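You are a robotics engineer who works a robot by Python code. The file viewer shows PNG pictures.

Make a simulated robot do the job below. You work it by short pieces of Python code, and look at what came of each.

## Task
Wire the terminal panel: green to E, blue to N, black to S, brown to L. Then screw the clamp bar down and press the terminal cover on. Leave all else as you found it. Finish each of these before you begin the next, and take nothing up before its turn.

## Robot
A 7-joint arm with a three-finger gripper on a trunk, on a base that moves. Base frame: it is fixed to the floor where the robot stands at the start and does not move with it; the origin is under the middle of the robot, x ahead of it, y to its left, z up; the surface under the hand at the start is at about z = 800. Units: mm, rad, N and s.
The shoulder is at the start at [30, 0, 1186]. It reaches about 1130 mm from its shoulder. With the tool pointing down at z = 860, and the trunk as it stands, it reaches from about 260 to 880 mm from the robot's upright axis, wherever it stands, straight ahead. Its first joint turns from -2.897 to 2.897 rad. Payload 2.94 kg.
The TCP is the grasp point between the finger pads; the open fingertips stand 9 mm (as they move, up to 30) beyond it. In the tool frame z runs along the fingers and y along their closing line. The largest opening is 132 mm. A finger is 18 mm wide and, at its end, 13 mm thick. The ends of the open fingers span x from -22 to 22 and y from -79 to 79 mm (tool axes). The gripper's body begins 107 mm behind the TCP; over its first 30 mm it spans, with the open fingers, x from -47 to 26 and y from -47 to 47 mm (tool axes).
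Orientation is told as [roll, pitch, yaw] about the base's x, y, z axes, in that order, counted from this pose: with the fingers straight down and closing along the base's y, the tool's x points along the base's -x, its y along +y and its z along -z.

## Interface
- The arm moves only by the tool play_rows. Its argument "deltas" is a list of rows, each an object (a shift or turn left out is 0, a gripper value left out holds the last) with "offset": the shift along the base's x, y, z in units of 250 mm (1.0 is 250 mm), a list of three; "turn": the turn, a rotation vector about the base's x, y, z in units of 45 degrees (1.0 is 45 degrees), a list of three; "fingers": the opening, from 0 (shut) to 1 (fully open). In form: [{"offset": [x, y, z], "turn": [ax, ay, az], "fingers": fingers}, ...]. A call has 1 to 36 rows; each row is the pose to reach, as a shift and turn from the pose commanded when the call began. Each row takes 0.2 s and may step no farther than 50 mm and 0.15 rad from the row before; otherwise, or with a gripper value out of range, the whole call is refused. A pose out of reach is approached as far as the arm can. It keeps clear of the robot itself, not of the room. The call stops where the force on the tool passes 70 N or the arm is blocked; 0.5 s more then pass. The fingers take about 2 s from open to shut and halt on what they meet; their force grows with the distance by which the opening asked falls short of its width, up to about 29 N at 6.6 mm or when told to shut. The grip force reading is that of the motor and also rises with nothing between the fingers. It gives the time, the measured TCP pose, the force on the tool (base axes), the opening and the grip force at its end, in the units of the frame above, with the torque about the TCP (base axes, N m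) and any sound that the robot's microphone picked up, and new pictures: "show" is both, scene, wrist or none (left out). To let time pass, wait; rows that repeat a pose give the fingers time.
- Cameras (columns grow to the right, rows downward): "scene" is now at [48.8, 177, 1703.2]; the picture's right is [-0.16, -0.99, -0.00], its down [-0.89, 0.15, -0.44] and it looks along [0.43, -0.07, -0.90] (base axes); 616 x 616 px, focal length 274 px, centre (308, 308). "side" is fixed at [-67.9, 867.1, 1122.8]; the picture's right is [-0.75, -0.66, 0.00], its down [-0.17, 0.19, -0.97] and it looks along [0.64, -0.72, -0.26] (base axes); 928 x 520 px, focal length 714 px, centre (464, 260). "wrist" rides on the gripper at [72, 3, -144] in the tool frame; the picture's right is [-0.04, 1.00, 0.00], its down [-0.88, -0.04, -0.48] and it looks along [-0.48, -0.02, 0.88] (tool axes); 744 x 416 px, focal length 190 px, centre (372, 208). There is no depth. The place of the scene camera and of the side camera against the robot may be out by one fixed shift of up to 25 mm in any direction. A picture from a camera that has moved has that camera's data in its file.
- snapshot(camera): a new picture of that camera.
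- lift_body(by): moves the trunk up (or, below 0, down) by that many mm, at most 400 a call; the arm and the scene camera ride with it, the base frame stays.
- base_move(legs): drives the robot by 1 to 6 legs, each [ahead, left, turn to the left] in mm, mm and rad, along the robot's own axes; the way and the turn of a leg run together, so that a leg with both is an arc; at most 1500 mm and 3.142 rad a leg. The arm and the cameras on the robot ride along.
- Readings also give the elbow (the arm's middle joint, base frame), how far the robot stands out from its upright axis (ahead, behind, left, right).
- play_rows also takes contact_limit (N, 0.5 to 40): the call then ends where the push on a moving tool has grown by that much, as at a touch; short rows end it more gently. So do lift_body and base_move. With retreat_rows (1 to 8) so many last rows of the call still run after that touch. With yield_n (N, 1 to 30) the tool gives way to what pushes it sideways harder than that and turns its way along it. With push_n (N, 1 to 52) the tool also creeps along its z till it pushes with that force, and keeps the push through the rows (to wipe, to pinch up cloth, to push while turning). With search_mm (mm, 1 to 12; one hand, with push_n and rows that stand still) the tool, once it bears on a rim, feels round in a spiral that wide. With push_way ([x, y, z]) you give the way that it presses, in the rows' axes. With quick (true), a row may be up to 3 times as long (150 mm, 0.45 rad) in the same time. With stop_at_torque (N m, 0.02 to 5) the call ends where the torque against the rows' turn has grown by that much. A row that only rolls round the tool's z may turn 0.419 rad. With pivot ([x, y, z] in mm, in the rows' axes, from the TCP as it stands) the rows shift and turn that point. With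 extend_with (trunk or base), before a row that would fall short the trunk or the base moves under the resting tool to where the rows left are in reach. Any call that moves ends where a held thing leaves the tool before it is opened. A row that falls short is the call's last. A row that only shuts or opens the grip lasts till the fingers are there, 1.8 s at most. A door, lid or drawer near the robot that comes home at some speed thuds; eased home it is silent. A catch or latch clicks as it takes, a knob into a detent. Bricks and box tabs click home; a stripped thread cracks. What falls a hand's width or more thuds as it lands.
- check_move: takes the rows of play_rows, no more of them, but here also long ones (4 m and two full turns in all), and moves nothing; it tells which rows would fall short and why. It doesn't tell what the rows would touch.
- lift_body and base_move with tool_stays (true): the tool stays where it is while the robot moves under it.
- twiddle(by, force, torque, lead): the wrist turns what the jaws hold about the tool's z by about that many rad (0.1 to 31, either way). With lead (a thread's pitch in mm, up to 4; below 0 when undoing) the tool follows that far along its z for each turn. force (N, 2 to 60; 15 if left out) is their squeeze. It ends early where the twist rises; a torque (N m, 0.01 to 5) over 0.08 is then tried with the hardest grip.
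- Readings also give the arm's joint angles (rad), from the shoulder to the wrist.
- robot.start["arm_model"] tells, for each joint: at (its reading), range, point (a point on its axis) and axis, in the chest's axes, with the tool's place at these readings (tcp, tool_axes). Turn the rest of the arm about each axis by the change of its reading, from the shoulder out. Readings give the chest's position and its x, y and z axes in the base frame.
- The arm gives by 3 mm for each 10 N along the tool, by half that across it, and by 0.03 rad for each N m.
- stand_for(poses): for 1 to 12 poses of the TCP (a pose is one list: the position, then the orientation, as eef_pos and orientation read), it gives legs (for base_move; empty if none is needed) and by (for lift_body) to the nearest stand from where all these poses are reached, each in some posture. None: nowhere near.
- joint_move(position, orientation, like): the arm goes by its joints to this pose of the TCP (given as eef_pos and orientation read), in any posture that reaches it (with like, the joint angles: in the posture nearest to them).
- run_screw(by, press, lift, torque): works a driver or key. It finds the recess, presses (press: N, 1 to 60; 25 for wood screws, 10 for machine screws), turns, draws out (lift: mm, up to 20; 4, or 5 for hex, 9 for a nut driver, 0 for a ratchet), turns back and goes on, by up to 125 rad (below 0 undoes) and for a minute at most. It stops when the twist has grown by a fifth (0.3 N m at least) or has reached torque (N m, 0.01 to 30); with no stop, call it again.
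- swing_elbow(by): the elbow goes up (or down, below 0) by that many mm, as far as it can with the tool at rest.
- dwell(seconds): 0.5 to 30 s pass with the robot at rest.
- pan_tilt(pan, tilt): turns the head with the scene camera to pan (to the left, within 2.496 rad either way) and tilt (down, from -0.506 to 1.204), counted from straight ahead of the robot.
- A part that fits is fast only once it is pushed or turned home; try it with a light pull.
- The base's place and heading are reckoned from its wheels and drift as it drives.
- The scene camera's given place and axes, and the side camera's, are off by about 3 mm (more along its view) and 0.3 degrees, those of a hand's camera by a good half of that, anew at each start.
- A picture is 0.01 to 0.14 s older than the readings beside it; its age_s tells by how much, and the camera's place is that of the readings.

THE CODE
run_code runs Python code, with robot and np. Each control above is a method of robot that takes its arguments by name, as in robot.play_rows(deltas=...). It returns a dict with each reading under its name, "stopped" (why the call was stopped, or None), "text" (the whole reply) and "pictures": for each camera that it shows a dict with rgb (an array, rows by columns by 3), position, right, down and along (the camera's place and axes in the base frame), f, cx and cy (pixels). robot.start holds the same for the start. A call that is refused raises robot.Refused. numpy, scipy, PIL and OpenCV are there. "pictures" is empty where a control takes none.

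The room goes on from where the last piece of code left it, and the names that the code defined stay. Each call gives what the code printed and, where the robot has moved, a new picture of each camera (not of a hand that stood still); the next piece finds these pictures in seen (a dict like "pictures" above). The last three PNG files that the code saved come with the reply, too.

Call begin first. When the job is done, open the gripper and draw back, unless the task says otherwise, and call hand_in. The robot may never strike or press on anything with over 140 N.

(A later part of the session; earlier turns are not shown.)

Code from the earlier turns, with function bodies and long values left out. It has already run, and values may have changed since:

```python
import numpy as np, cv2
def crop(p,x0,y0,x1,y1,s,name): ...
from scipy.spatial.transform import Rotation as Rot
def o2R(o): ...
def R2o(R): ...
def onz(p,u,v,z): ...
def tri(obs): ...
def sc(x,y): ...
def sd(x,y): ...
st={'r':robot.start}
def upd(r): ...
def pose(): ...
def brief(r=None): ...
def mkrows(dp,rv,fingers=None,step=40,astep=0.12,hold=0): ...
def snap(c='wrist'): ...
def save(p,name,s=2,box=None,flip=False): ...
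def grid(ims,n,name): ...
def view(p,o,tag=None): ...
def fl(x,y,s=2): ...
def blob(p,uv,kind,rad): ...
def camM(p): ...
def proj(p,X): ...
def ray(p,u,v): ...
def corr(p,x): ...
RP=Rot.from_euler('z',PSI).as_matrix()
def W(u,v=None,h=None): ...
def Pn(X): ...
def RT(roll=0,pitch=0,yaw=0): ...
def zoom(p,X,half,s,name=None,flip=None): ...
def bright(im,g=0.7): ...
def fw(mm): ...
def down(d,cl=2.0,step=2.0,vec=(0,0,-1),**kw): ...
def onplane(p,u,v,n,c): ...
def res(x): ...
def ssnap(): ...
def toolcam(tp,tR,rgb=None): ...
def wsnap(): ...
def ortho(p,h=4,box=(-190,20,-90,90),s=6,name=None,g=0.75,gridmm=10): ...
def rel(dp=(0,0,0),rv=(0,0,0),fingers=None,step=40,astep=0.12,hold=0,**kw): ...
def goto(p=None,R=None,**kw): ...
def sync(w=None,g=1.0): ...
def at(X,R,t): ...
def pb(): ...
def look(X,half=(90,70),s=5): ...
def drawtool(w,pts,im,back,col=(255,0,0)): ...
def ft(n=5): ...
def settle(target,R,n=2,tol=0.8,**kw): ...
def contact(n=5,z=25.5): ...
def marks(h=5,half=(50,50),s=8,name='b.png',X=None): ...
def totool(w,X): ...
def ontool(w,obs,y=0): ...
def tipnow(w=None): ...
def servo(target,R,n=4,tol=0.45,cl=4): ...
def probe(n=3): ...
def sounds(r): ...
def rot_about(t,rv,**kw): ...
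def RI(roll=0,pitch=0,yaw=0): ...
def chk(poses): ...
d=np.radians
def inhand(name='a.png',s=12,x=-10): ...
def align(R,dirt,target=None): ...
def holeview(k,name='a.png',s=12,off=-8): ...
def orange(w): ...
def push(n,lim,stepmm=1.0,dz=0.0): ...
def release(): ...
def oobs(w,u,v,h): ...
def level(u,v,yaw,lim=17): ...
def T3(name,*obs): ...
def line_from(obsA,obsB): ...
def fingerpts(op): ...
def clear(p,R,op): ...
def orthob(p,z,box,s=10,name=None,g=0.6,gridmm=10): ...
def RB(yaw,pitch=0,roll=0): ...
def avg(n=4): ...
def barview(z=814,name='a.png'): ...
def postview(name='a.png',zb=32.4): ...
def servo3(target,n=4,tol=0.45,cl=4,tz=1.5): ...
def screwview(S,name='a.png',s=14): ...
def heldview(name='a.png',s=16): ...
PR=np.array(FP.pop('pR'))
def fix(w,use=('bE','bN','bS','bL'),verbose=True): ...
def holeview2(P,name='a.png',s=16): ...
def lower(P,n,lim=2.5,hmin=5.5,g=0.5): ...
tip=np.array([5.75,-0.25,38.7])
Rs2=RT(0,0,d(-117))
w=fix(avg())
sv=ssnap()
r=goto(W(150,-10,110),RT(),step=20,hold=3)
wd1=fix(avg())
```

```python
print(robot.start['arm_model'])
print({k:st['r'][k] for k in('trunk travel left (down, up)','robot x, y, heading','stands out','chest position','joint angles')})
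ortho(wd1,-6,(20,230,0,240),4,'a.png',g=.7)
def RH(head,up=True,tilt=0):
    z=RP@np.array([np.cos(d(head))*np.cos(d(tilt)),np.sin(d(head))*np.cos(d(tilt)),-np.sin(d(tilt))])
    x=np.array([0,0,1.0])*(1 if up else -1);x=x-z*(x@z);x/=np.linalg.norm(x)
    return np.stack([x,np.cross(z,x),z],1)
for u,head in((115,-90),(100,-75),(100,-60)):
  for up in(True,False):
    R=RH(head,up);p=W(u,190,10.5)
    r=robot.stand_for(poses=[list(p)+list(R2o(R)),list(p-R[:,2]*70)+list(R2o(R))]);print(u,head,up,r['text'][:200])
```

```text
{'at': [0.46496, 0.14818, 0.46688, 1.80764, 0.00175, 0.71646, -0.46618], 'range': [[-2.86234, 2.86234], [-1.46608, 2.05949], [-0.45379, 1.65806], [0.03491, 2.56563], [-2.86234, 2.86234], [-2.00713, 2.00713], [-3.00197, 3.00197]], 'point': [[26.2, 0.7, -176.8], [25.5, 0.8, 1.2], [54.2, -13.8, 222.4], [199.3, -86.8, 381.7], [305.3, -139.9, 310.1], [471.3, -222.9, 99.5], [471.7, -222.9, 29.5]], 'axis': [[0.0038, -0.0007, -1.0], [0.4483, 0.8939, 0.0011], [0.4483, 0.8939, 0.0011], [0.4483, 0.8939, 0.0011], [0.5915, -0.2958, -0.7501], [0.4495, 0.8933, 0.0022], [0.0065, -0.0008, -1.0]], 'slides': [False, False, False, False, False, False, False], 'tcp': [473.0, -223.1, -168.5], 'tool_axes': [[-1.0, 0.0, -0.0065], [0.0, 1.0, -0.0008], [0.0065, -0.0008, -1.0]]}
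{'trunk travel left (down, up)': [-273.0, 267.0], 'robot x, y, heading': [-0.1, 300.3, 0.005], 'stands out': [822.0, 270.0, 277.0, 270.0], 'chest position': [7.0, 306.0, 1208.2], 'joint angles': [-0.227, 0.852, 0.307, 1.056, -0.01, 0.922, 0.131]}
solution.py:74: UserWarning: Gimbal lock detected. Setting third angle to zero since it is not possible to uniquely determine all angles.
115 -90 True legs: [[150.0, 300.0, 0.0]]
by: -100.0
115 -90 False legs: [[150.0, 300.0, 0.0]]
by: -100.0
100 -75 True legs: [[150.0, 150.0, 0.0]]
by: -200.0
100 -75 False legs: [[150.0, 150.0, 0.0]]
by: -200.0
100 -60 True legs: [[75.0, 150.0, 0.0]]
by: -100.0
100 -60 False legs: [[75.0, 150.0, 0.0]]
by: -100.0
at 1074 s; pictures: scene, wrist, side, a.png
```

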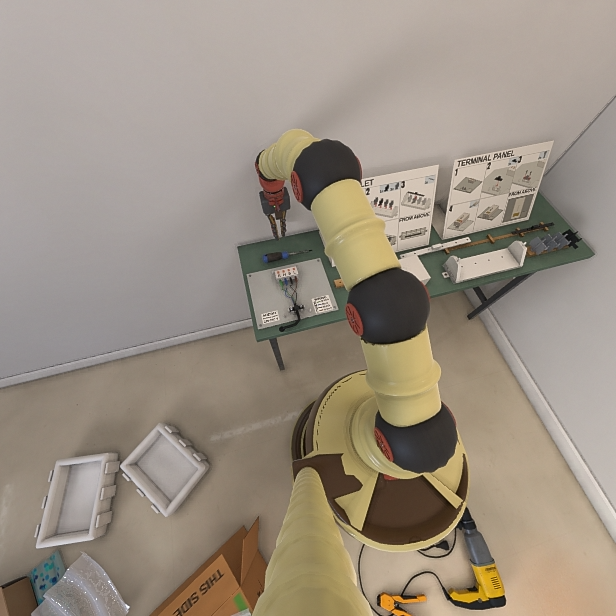

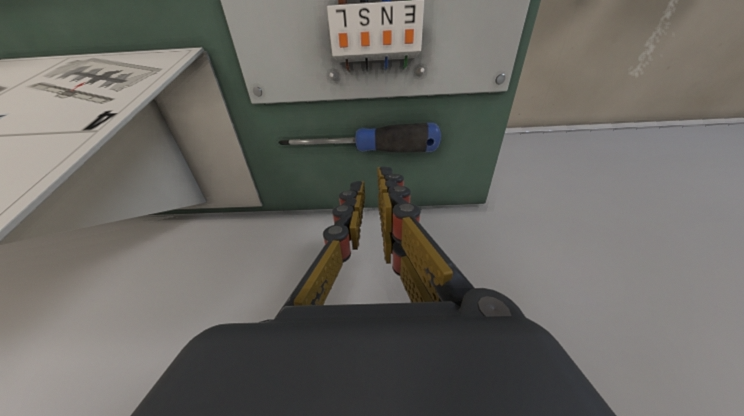

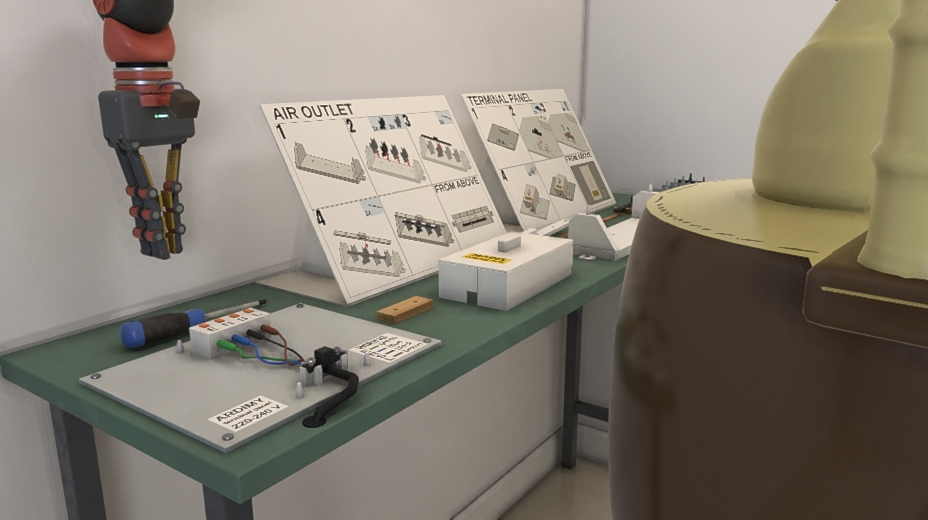

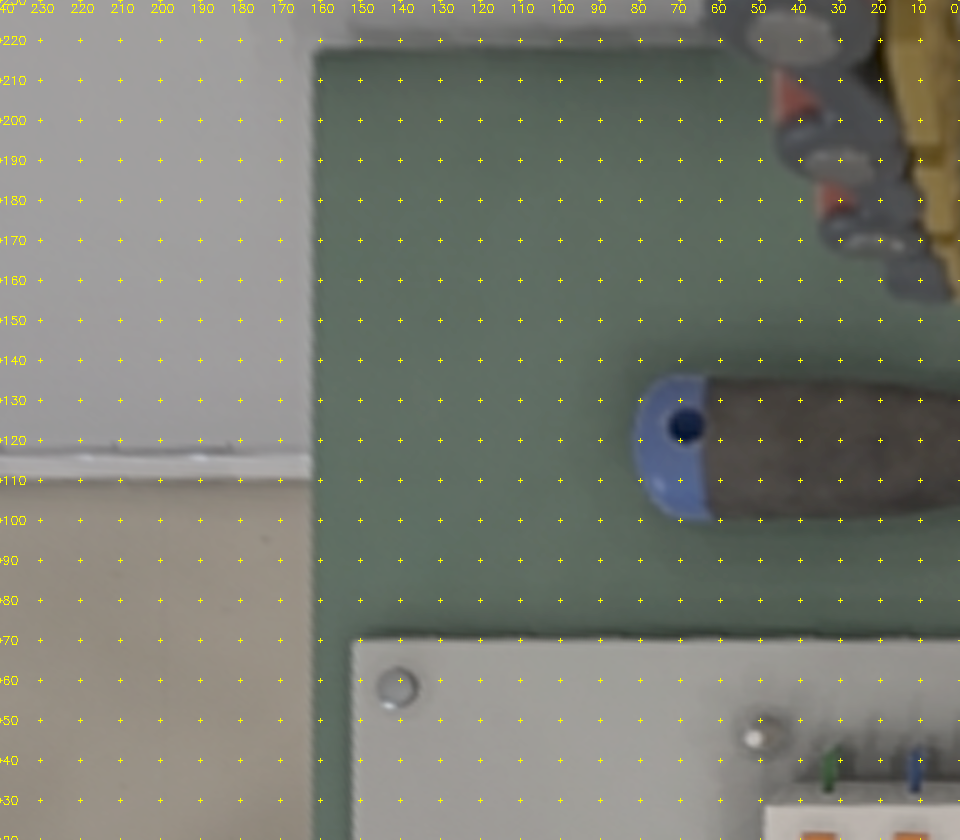

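```python
sv=ssnap();im,bsd=zoom(sv,W(115,-20,10),(90,35),8,'a.png')
for up,tilt in((False,0),(True,0)):
    R=RH(-45,up,tilt);p=W(-160,163,16.5)
    r=robot.stand_for(poses=[list(p)+list(R2o(R)),list(p-R[:,2]*70)+list(R2o(R))]);print(up,r['text'][:200])
R=RH(-45,False);p=W(-160,163,16.5)
chk([(W(-160,163,200),RT(0,0,d(-45))),(p-R[:,2]*70+[0,0,150],R),(p-R[:,2]*70,R),(p,R),(p+[0,0,100],R),(W(-131,18,230),RT(0,0,d(-45)))])
```

```text
False legs: []
by: 0.0
True legs: []
by: 0.0
every row is in reach
at 1074 s; pictures: scene, wrist, side, a.png
```

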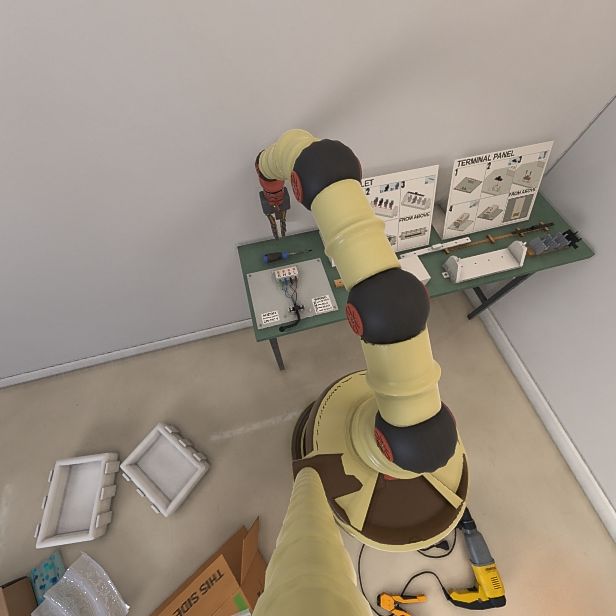

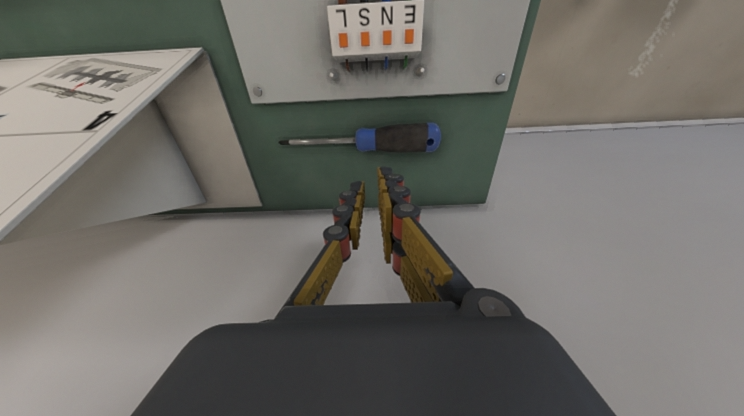

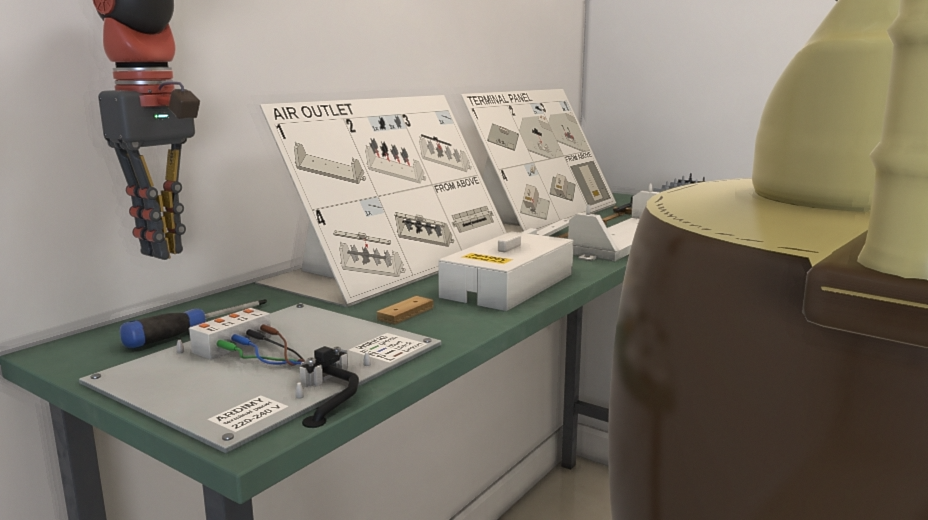

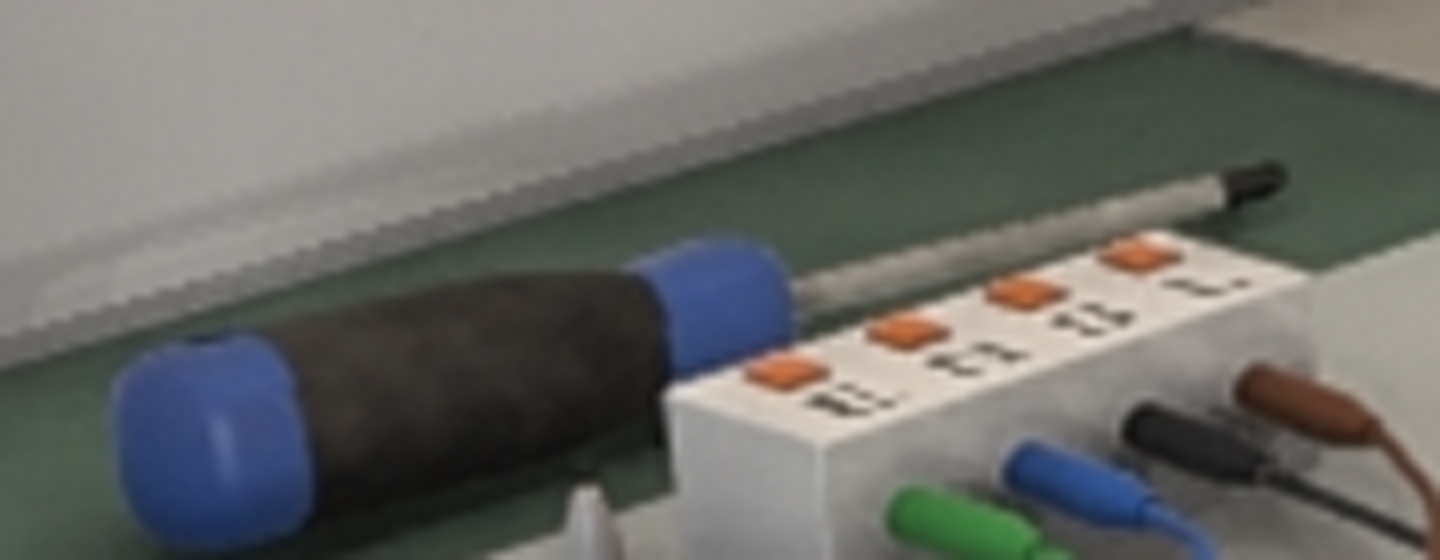

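```python
dtip=T3('tip',bsd(1287,174),oobs(wd1,114.3,-124.6,8))
T3('black start',bsd(1225,190),oobs(wd1,114.2,-112,8))
T3('shaft',bsd(800,295),oobs(wd1,115,-42,8))
dmid=T3('blue/black',bsd(213,445),oobs(wd1,116,63,8))
Rd=RT(0,0,d(-89.5))
goto(W(115.5,22,110),Rd,fingers=fw(50),step=20,hold=2)
F0,T0=ft(6);print(F0,T0)
r=settle(W(115.5,22,65),Rd,step=6,contact_limit=4);pb()
wd2=fix(avg());ortho(wd2,10,(70,160,-130,100),6,'a.png',g=.7)
```

```text
tip [ 115.78 -129.59   -2.07] [[-0.1, -0.0], [-0.1, -0.0]]
black start [ 115.5  -116.24   -1.27] [[-0.1, 0.0], [-0.2, -0.1]]
shaft [117.65 -40.02   2.42] [[2.8, -0.5], [2.4, 1.4]]
blue/black [115.52  62.24   9.36] [[-0.4, -0.1], [-0.3, -0.2]]
[-0.06 -0.02 -0.03] [ 0.01 -0.    0.01]
t 1084.8 P [116.3   22.41  64.6 ] cmd [115.38  23.31  64.52] rpy [ -0.29  -0.11 -89.56] F [-0.11  0.09  0.34] T [0.02, 0.0, -0.01] w 49.4 0.1 | None
fix ['bE', 'bN', 'bS'] d [-2.04  1.03 -0.25] [ 0.48  0.04 -0.36] rms 0.98 tcp [114.27  23.44  64.35]
at 1085 s; pictures: scene, wrist, side, a.png
```

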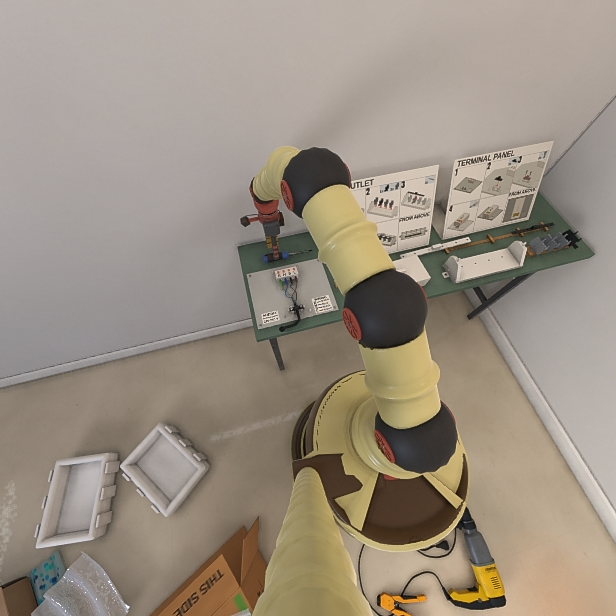

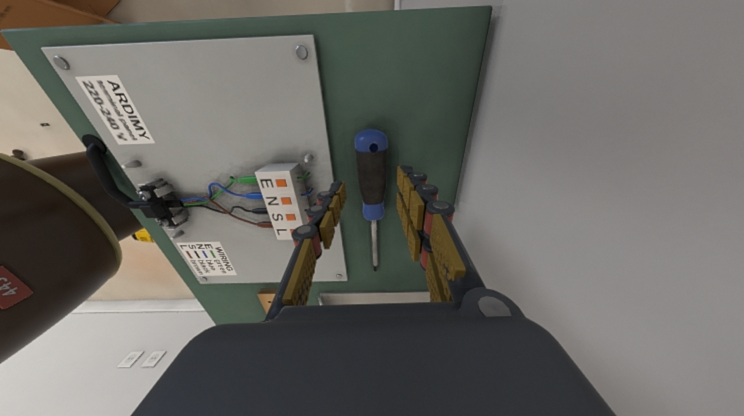

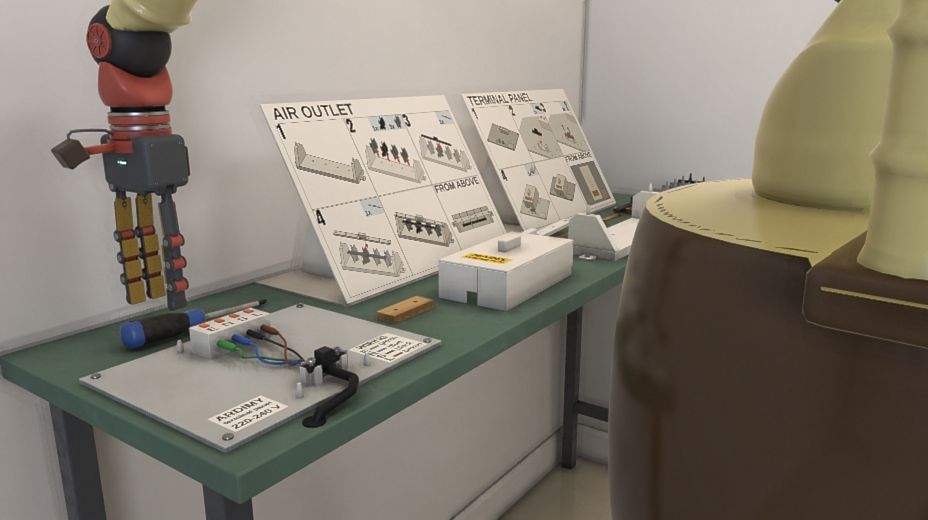

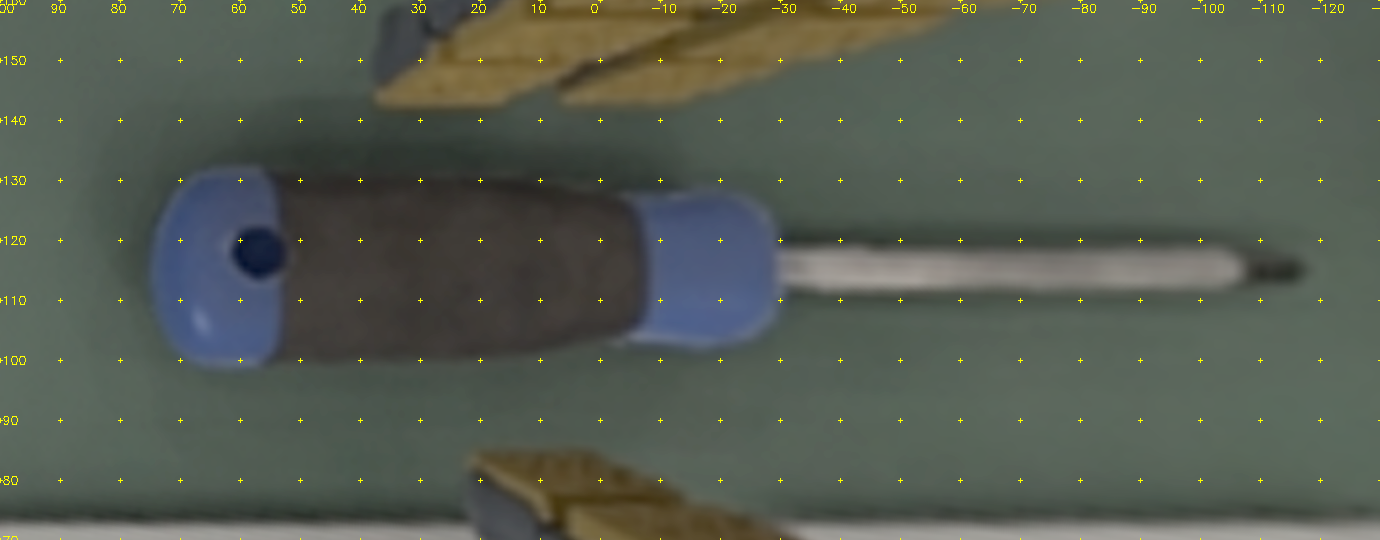

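```python
r=rel(RP@np.array([1.0,10,-20]),step=4,fingers=fw(44),contact_limit=4);pb()
r=rel((0,0,-18),step=2,contact_limit=3,hold=2);pb()
w=fix(wsnap());D0=Pn(w['tp']);D0m=Pn(pose()[0])
r=rel(fingers=0,hold=4);pb();sounds(r)
r=rel((0,0,40),step=4,hold=2);pb();sounds(r)
F1,T1=ft(16);print('F',F1,'T',T1@RP)
w=fix(avg());sv=ssnap()
im,bsd=zoom(sv,w['tp']+w['tR']@[-55,0,20],(100,45),7,'a.png')
```

```text
t 1086.6 P [116.26  33.68  46.3 ] cmd [116.38  33.31  44.52] rpy [ -0.11  -0.46 -89.56] F [-0.48  0.25  0.9 ] T [-0.02, -0.02, -0.03] w 43.8 0.1 | None
t 1089.0 P [117.71  33.12  25.7 ] cmd [116.38  33.31  26.52] rpy [ -0.11  -0.46 -89.56] F [ 0.02  0.17 -0.04] T [0.01, -0.01, -0.03] w 43.8 0.0 | None
fix ['bE', 'bN', 'bS', 'bL'] d [-1.97  0.16  1.2 ] [-0.    0.44  0.28] rms 0.91 tcp [115.74  33.28  26.9 ]
t 1090.8 P [117.72  33.22  25.8 ] cmd [116.38  33.31  26.52] rpy [ -0.29  -0.23 -89.5 ] F [-0.1   0.18  0.16] T [-0.01, 0.02, 0.01] w 33.6 28.7 | None
t 1093.2 P [117.56  32.64  66.7 ] cmd [116.38  33.31  66.52] rpy [ -0.29  -0.11 -89.5 ] F [ 0.07  0.13 -1.04] T [0.02, 0.02, -0.02] w 33.6 28.6 | None
F [-0.04  0.08 -0.85] T [ 0.03  0.01 -0.01]
fix ['bE', 'bN', 'bS', 'bL'] d [-1.41  1.18 -0.07] [ 0.46  0.16 -0.21] rms 0.77 tcp [116.18  34.02  66.43]
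at 1101 s; pictures: scene, wrist, side, a.png
```

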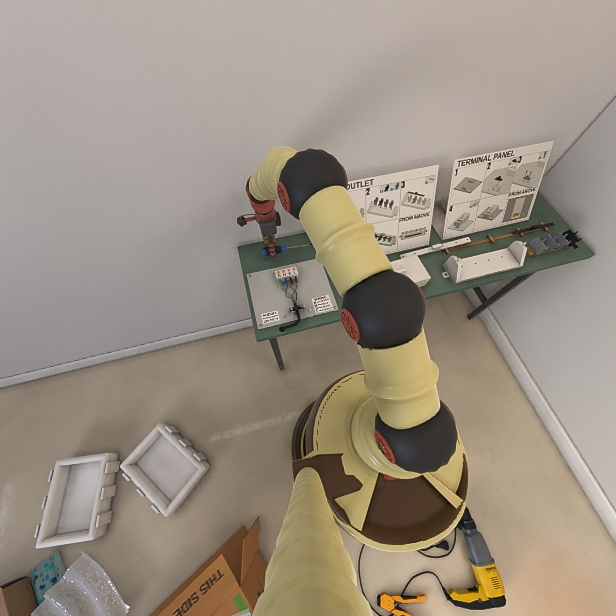

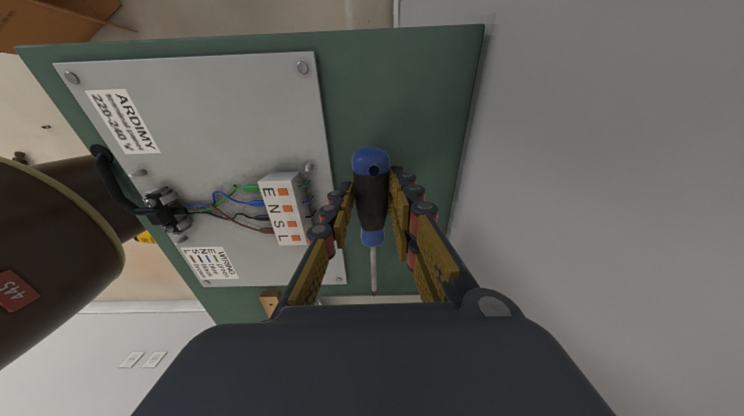

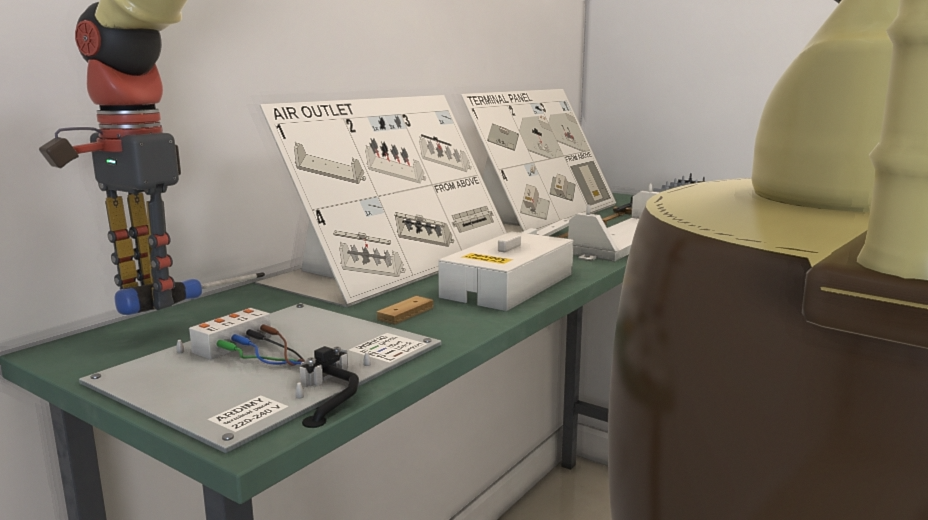

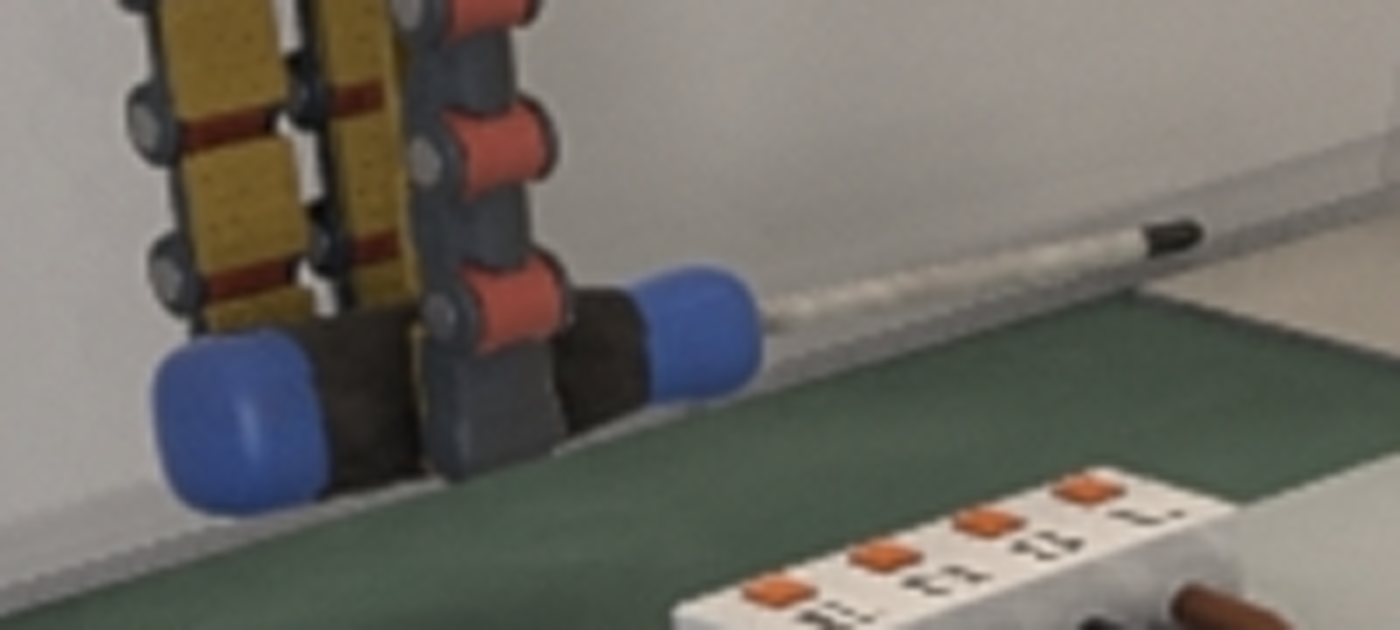

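```python
HD=-33;dirD=np.array([np.cos(d(HD)),np.sin(d(HD)),0]);cross=np.array([-149,147.5,0])
def RL(head,tilt,roll): return RH(head,False,tilt)@Rot.from_rotvec([0,0,d(roll)]).as_matrix()
R=RL(HD,3.5,6);p=W(cross+dirD*(-8)+[0,0,17])
chk([(W(-160,163,200),RT(0,0,d(HD))),(p-R[:,2]*70+[0,0,150],R),(p-R[:,2]*70,R),(p,R),(p+[0,0,100],R),(W(-131,18,230),RT(0,0,d(HD)))])
Pl=cross+dirD*9
goto(W(115,33,110),step=10)
r=goto(W(Pl[0],Pl[1],110),RT(0,0,d(HD)),step=15,astep=0.06);sounds(r)
r=settle(W(Pl[0],Pl[1],45),RT(0,0,d(HD)),step=6,contact_limit=3);pb()
w=fix(avg());ortho(w,22,(-200,30,20,200),4.5,'a.png')
sv=ssnap();im,bsd=zoom(sv,W(-90,110,15),(110,60),6,'b.png')
```

```text
every row is in reach
t 1110.5 P [-141.75  142.18   44.6 ] cmd [-141.45  142.6    45.  ] rpy [ -0.46  -0.06 -33.29] F [ 0.32  0.08 -1.61] T [0.02, 0.05, 0.01] w 33.6 28.6 | None
fix [] d [0. 0. 0.] [0. 0. 0.] rms 0.0 tcp [-141.75  142.18   44.6 ]
at 1111 s; pictures: scene, wrist, side, a.png, b.png
```

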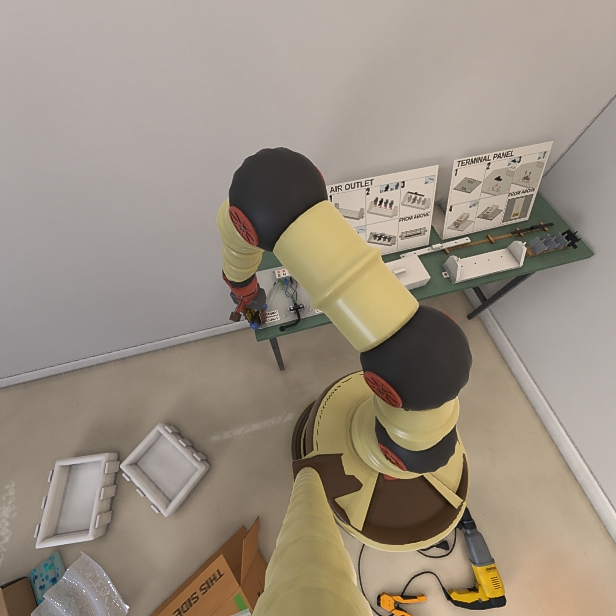

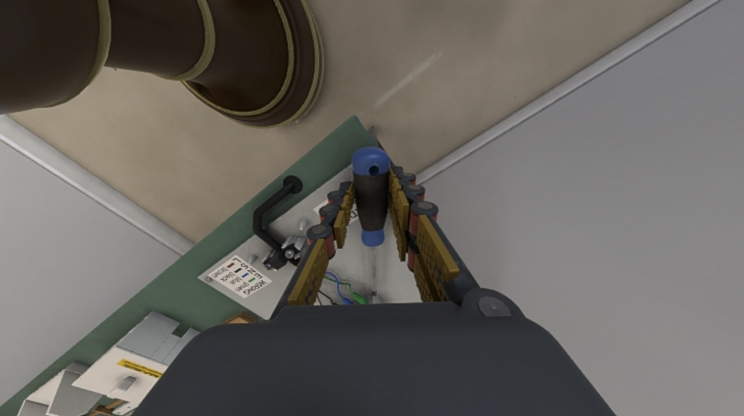

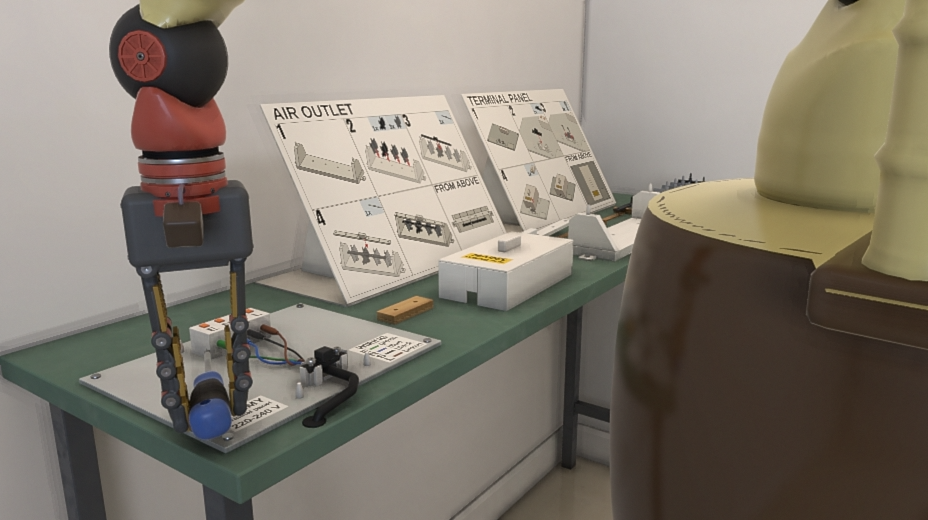

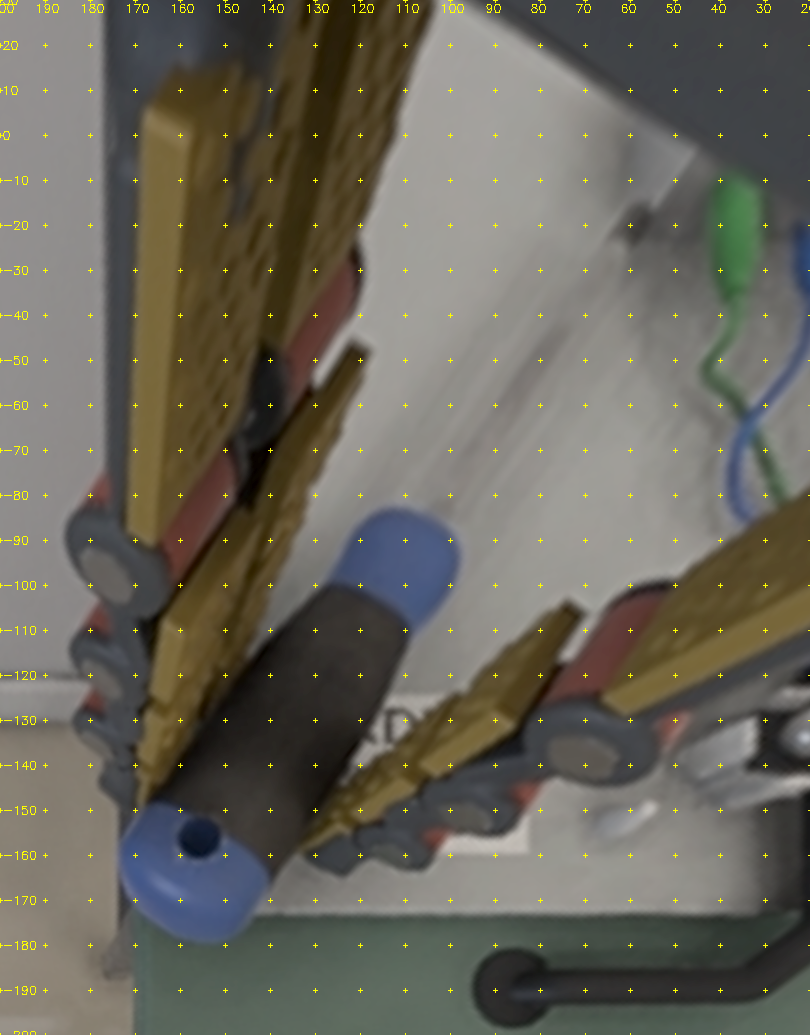

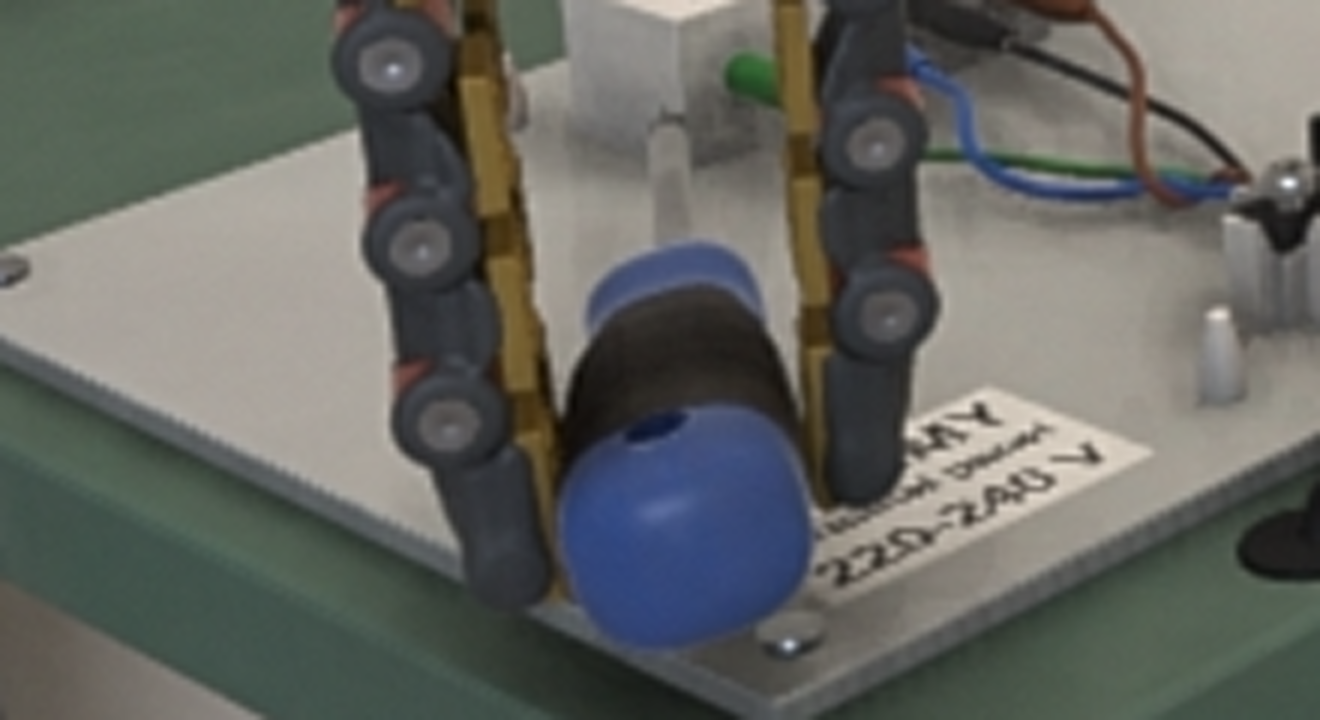

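```python
r=rel((0,0,-16),step=1,contact_limit=2.5,hold=2);pb();sounds(r)
r=rel((0,0,-1.0),hold=3);pb()
L=[]
def sz(): 
    sv=ssnap();return zoom(sv,W(-130,135,15),(50,45),6)[0]
L.append(sz())
r=rel(fingers=fw(32),hold=2);pb()
r=rel(fingers=fw(36),hold=3);pb();L.append(sz())
r=rel(fingers=fw(42),hold=3);pb();sounds(r);L.append(sz())
upd(robot.dwell(seconds=3));L.append(sz())
grid(L,2,'a.png')
```

```text
t 1113.8 P [-141.84  142.29   33.2 ] cmd [-141.84  142.29   33.2 ] rpy [ -0.46  -0.06 -33.29] F [ 0.25 -0.53  0.1 ] T [0.03, 0.02, 0.01] w 33.6 28.7 | stopped in row 14: the force on the tool changed by as much as was ask
t 1114.6 P [-141.45  142.15   33.  ] cmd [-141.84  142.29   32.2 ] rpy [ -0.52  -0.23 -33.23] F [-1.52  0.55  1.85] T [0.0, -0.09, -0.03] w 33.6 28.6 | None
t 1115.4 P [-141.56  142.06   32.8 ] cmd [-141.84  142.29   32.2 ] rpy [ -0.11  -0.06 -33.18] F [-1.13 -0.04  1.79] T [-0.01, 0.0, -0.04] w 33.6 4.9 | None
t 1116.4 P [-141.09  142.71   31.2 ] cmd [-141.84  142.29   32.2 ] rpy [ -0.23  -0.06 -33.18] F [-0.2  -0.11  0.78] T [0.0, -0.03, 0.03] w 36.1 0.0 | None
t 1118.0 P [-139.86  141.98   32.2 ] cmd [-141.84  142.29   32.2 ] rpy [ -0.23   0.   -33.18] F [-0.08  0.03  0.04] T [-0.02, 0.04, 0.0] w 42.1 0.0 | None
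at 1121 s; pictures: scene, wrist, side, a.png
```

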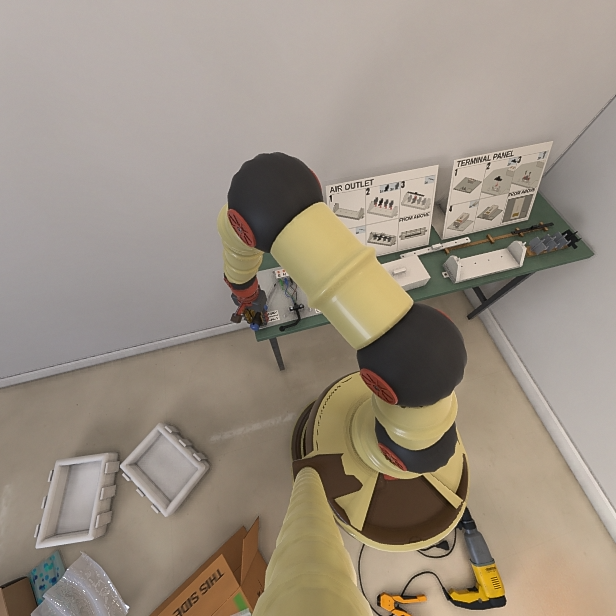

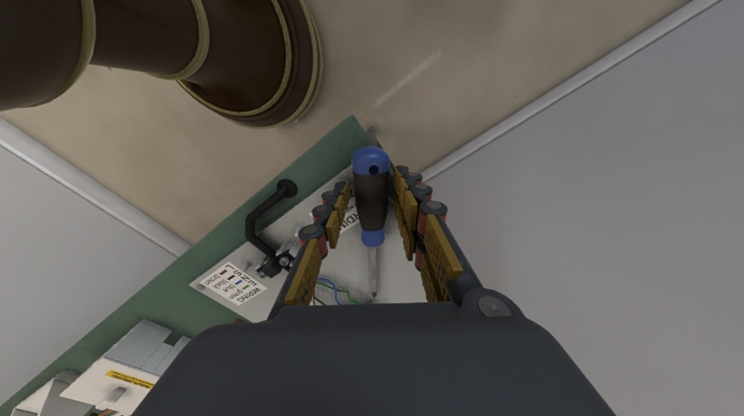

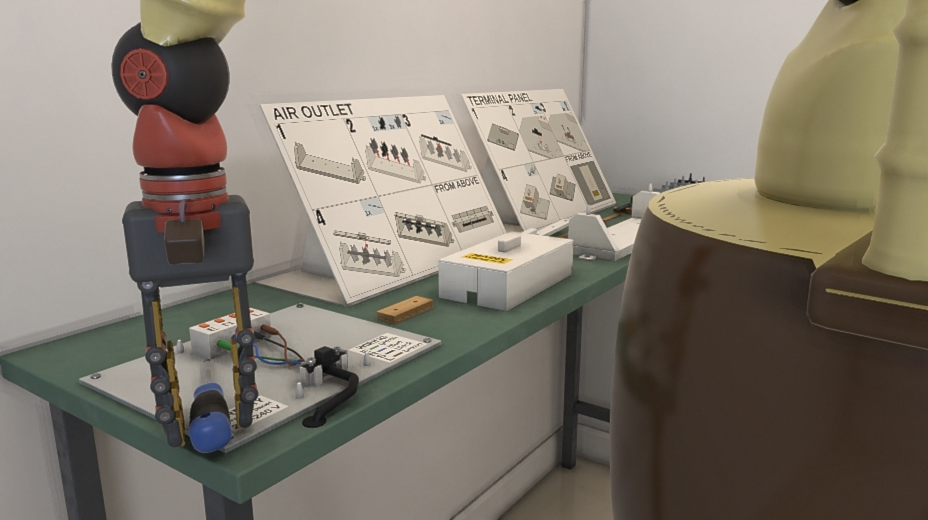

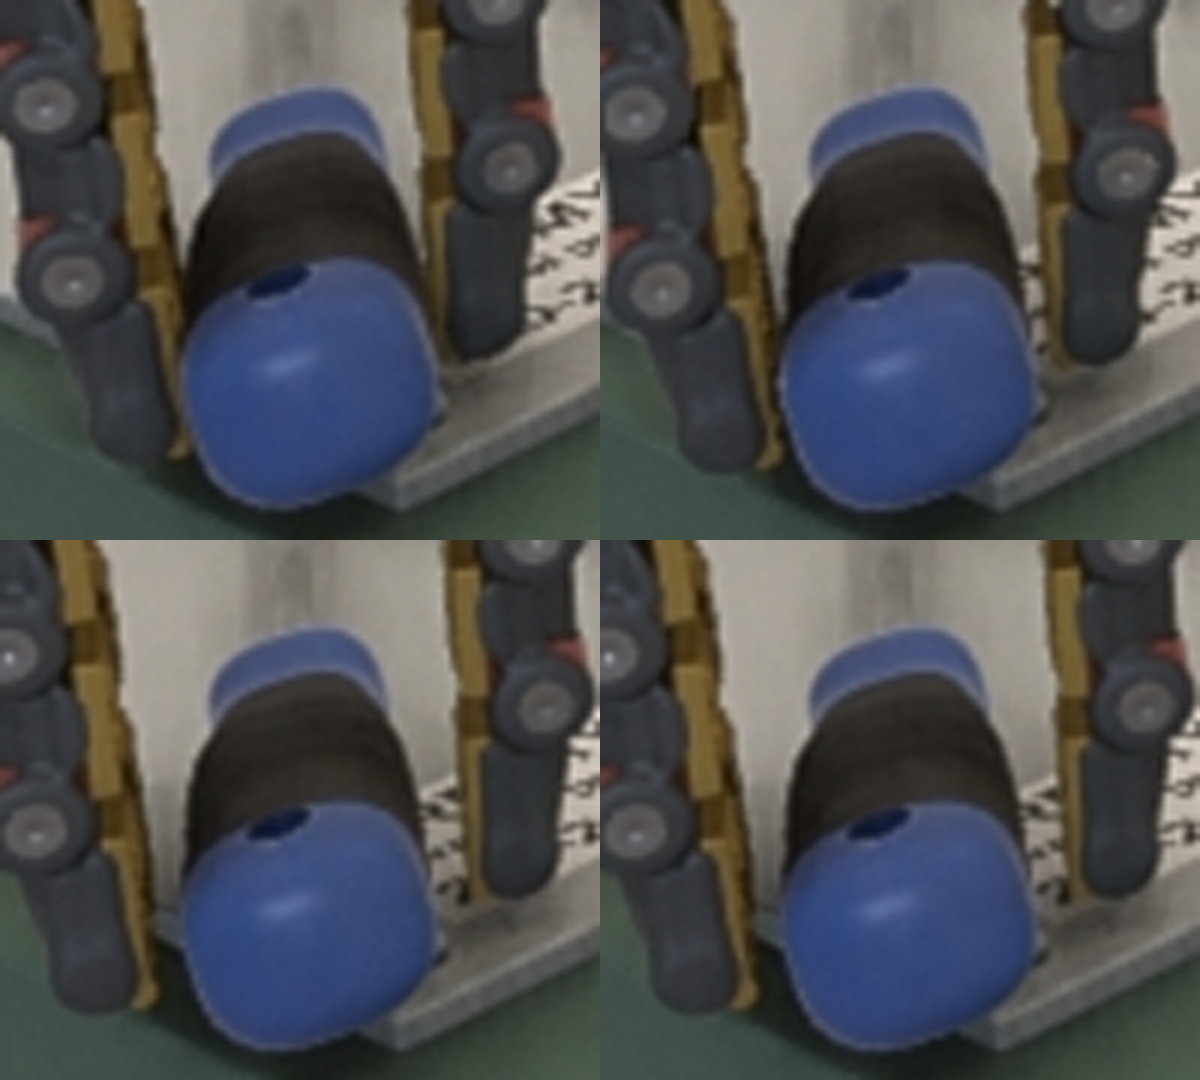

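```python
r=rel((0,0,45),step=4,hold=1,contact_limit=4);sounds(r)
goto(W(-30,150,90),RT(0,0,d(0)),step=15,hold=3,fingers=fw(20));pb()
we1=fix(avg());ortho(we1,12,(-200,20,30,190),5,'a.png')
goto(W(-60,10,80),RT(0,0,d(50)),step=15,hold=3);pb()
we2=fix(avg());ortho(we2,12,(-200,20,30,190),5,'b.png')
sv=ssnap();im,bsd=zoom(sv,W(-110,120,12),(60,65),8,'c.png')
```

```text
t 1126.1 P [-30.46 149.98  89.6 ] cmd [-30. 150.  90.] rpy [ 0.06 -0.06  0.4 ] F [0.5  0.11 0.17] T [-0.01, 0.0, -0.01] w 19.8 0.1 | None
fix ['bE', 'bN', 'bS', 'bL'] d [ 0.09 -0.76  0.7 ] [-0.91 -0.37 -0.12] rms 0.46 tcp [-30.37 149.21  90.3 ]
t 1128.8 P [-58.62  11.74  80.  ] cmd [-60.  10.  80.] rpy [ 0.29  0.06 50.42] F [ 0.11 -0.39 -0.02] T [0.02, -0.02, 0.01] w 19.8 0.1 | None
fix ['bS', 'bL'] d [ 0.28 -0.32  0.2 ] [-0.14 -0.25 -0.14] rms 0.24 tcp [-58.34  11.42  80.2 ]
at 1129 s; pictures: scene, wrist, side, a.png, b.png, c.png
```

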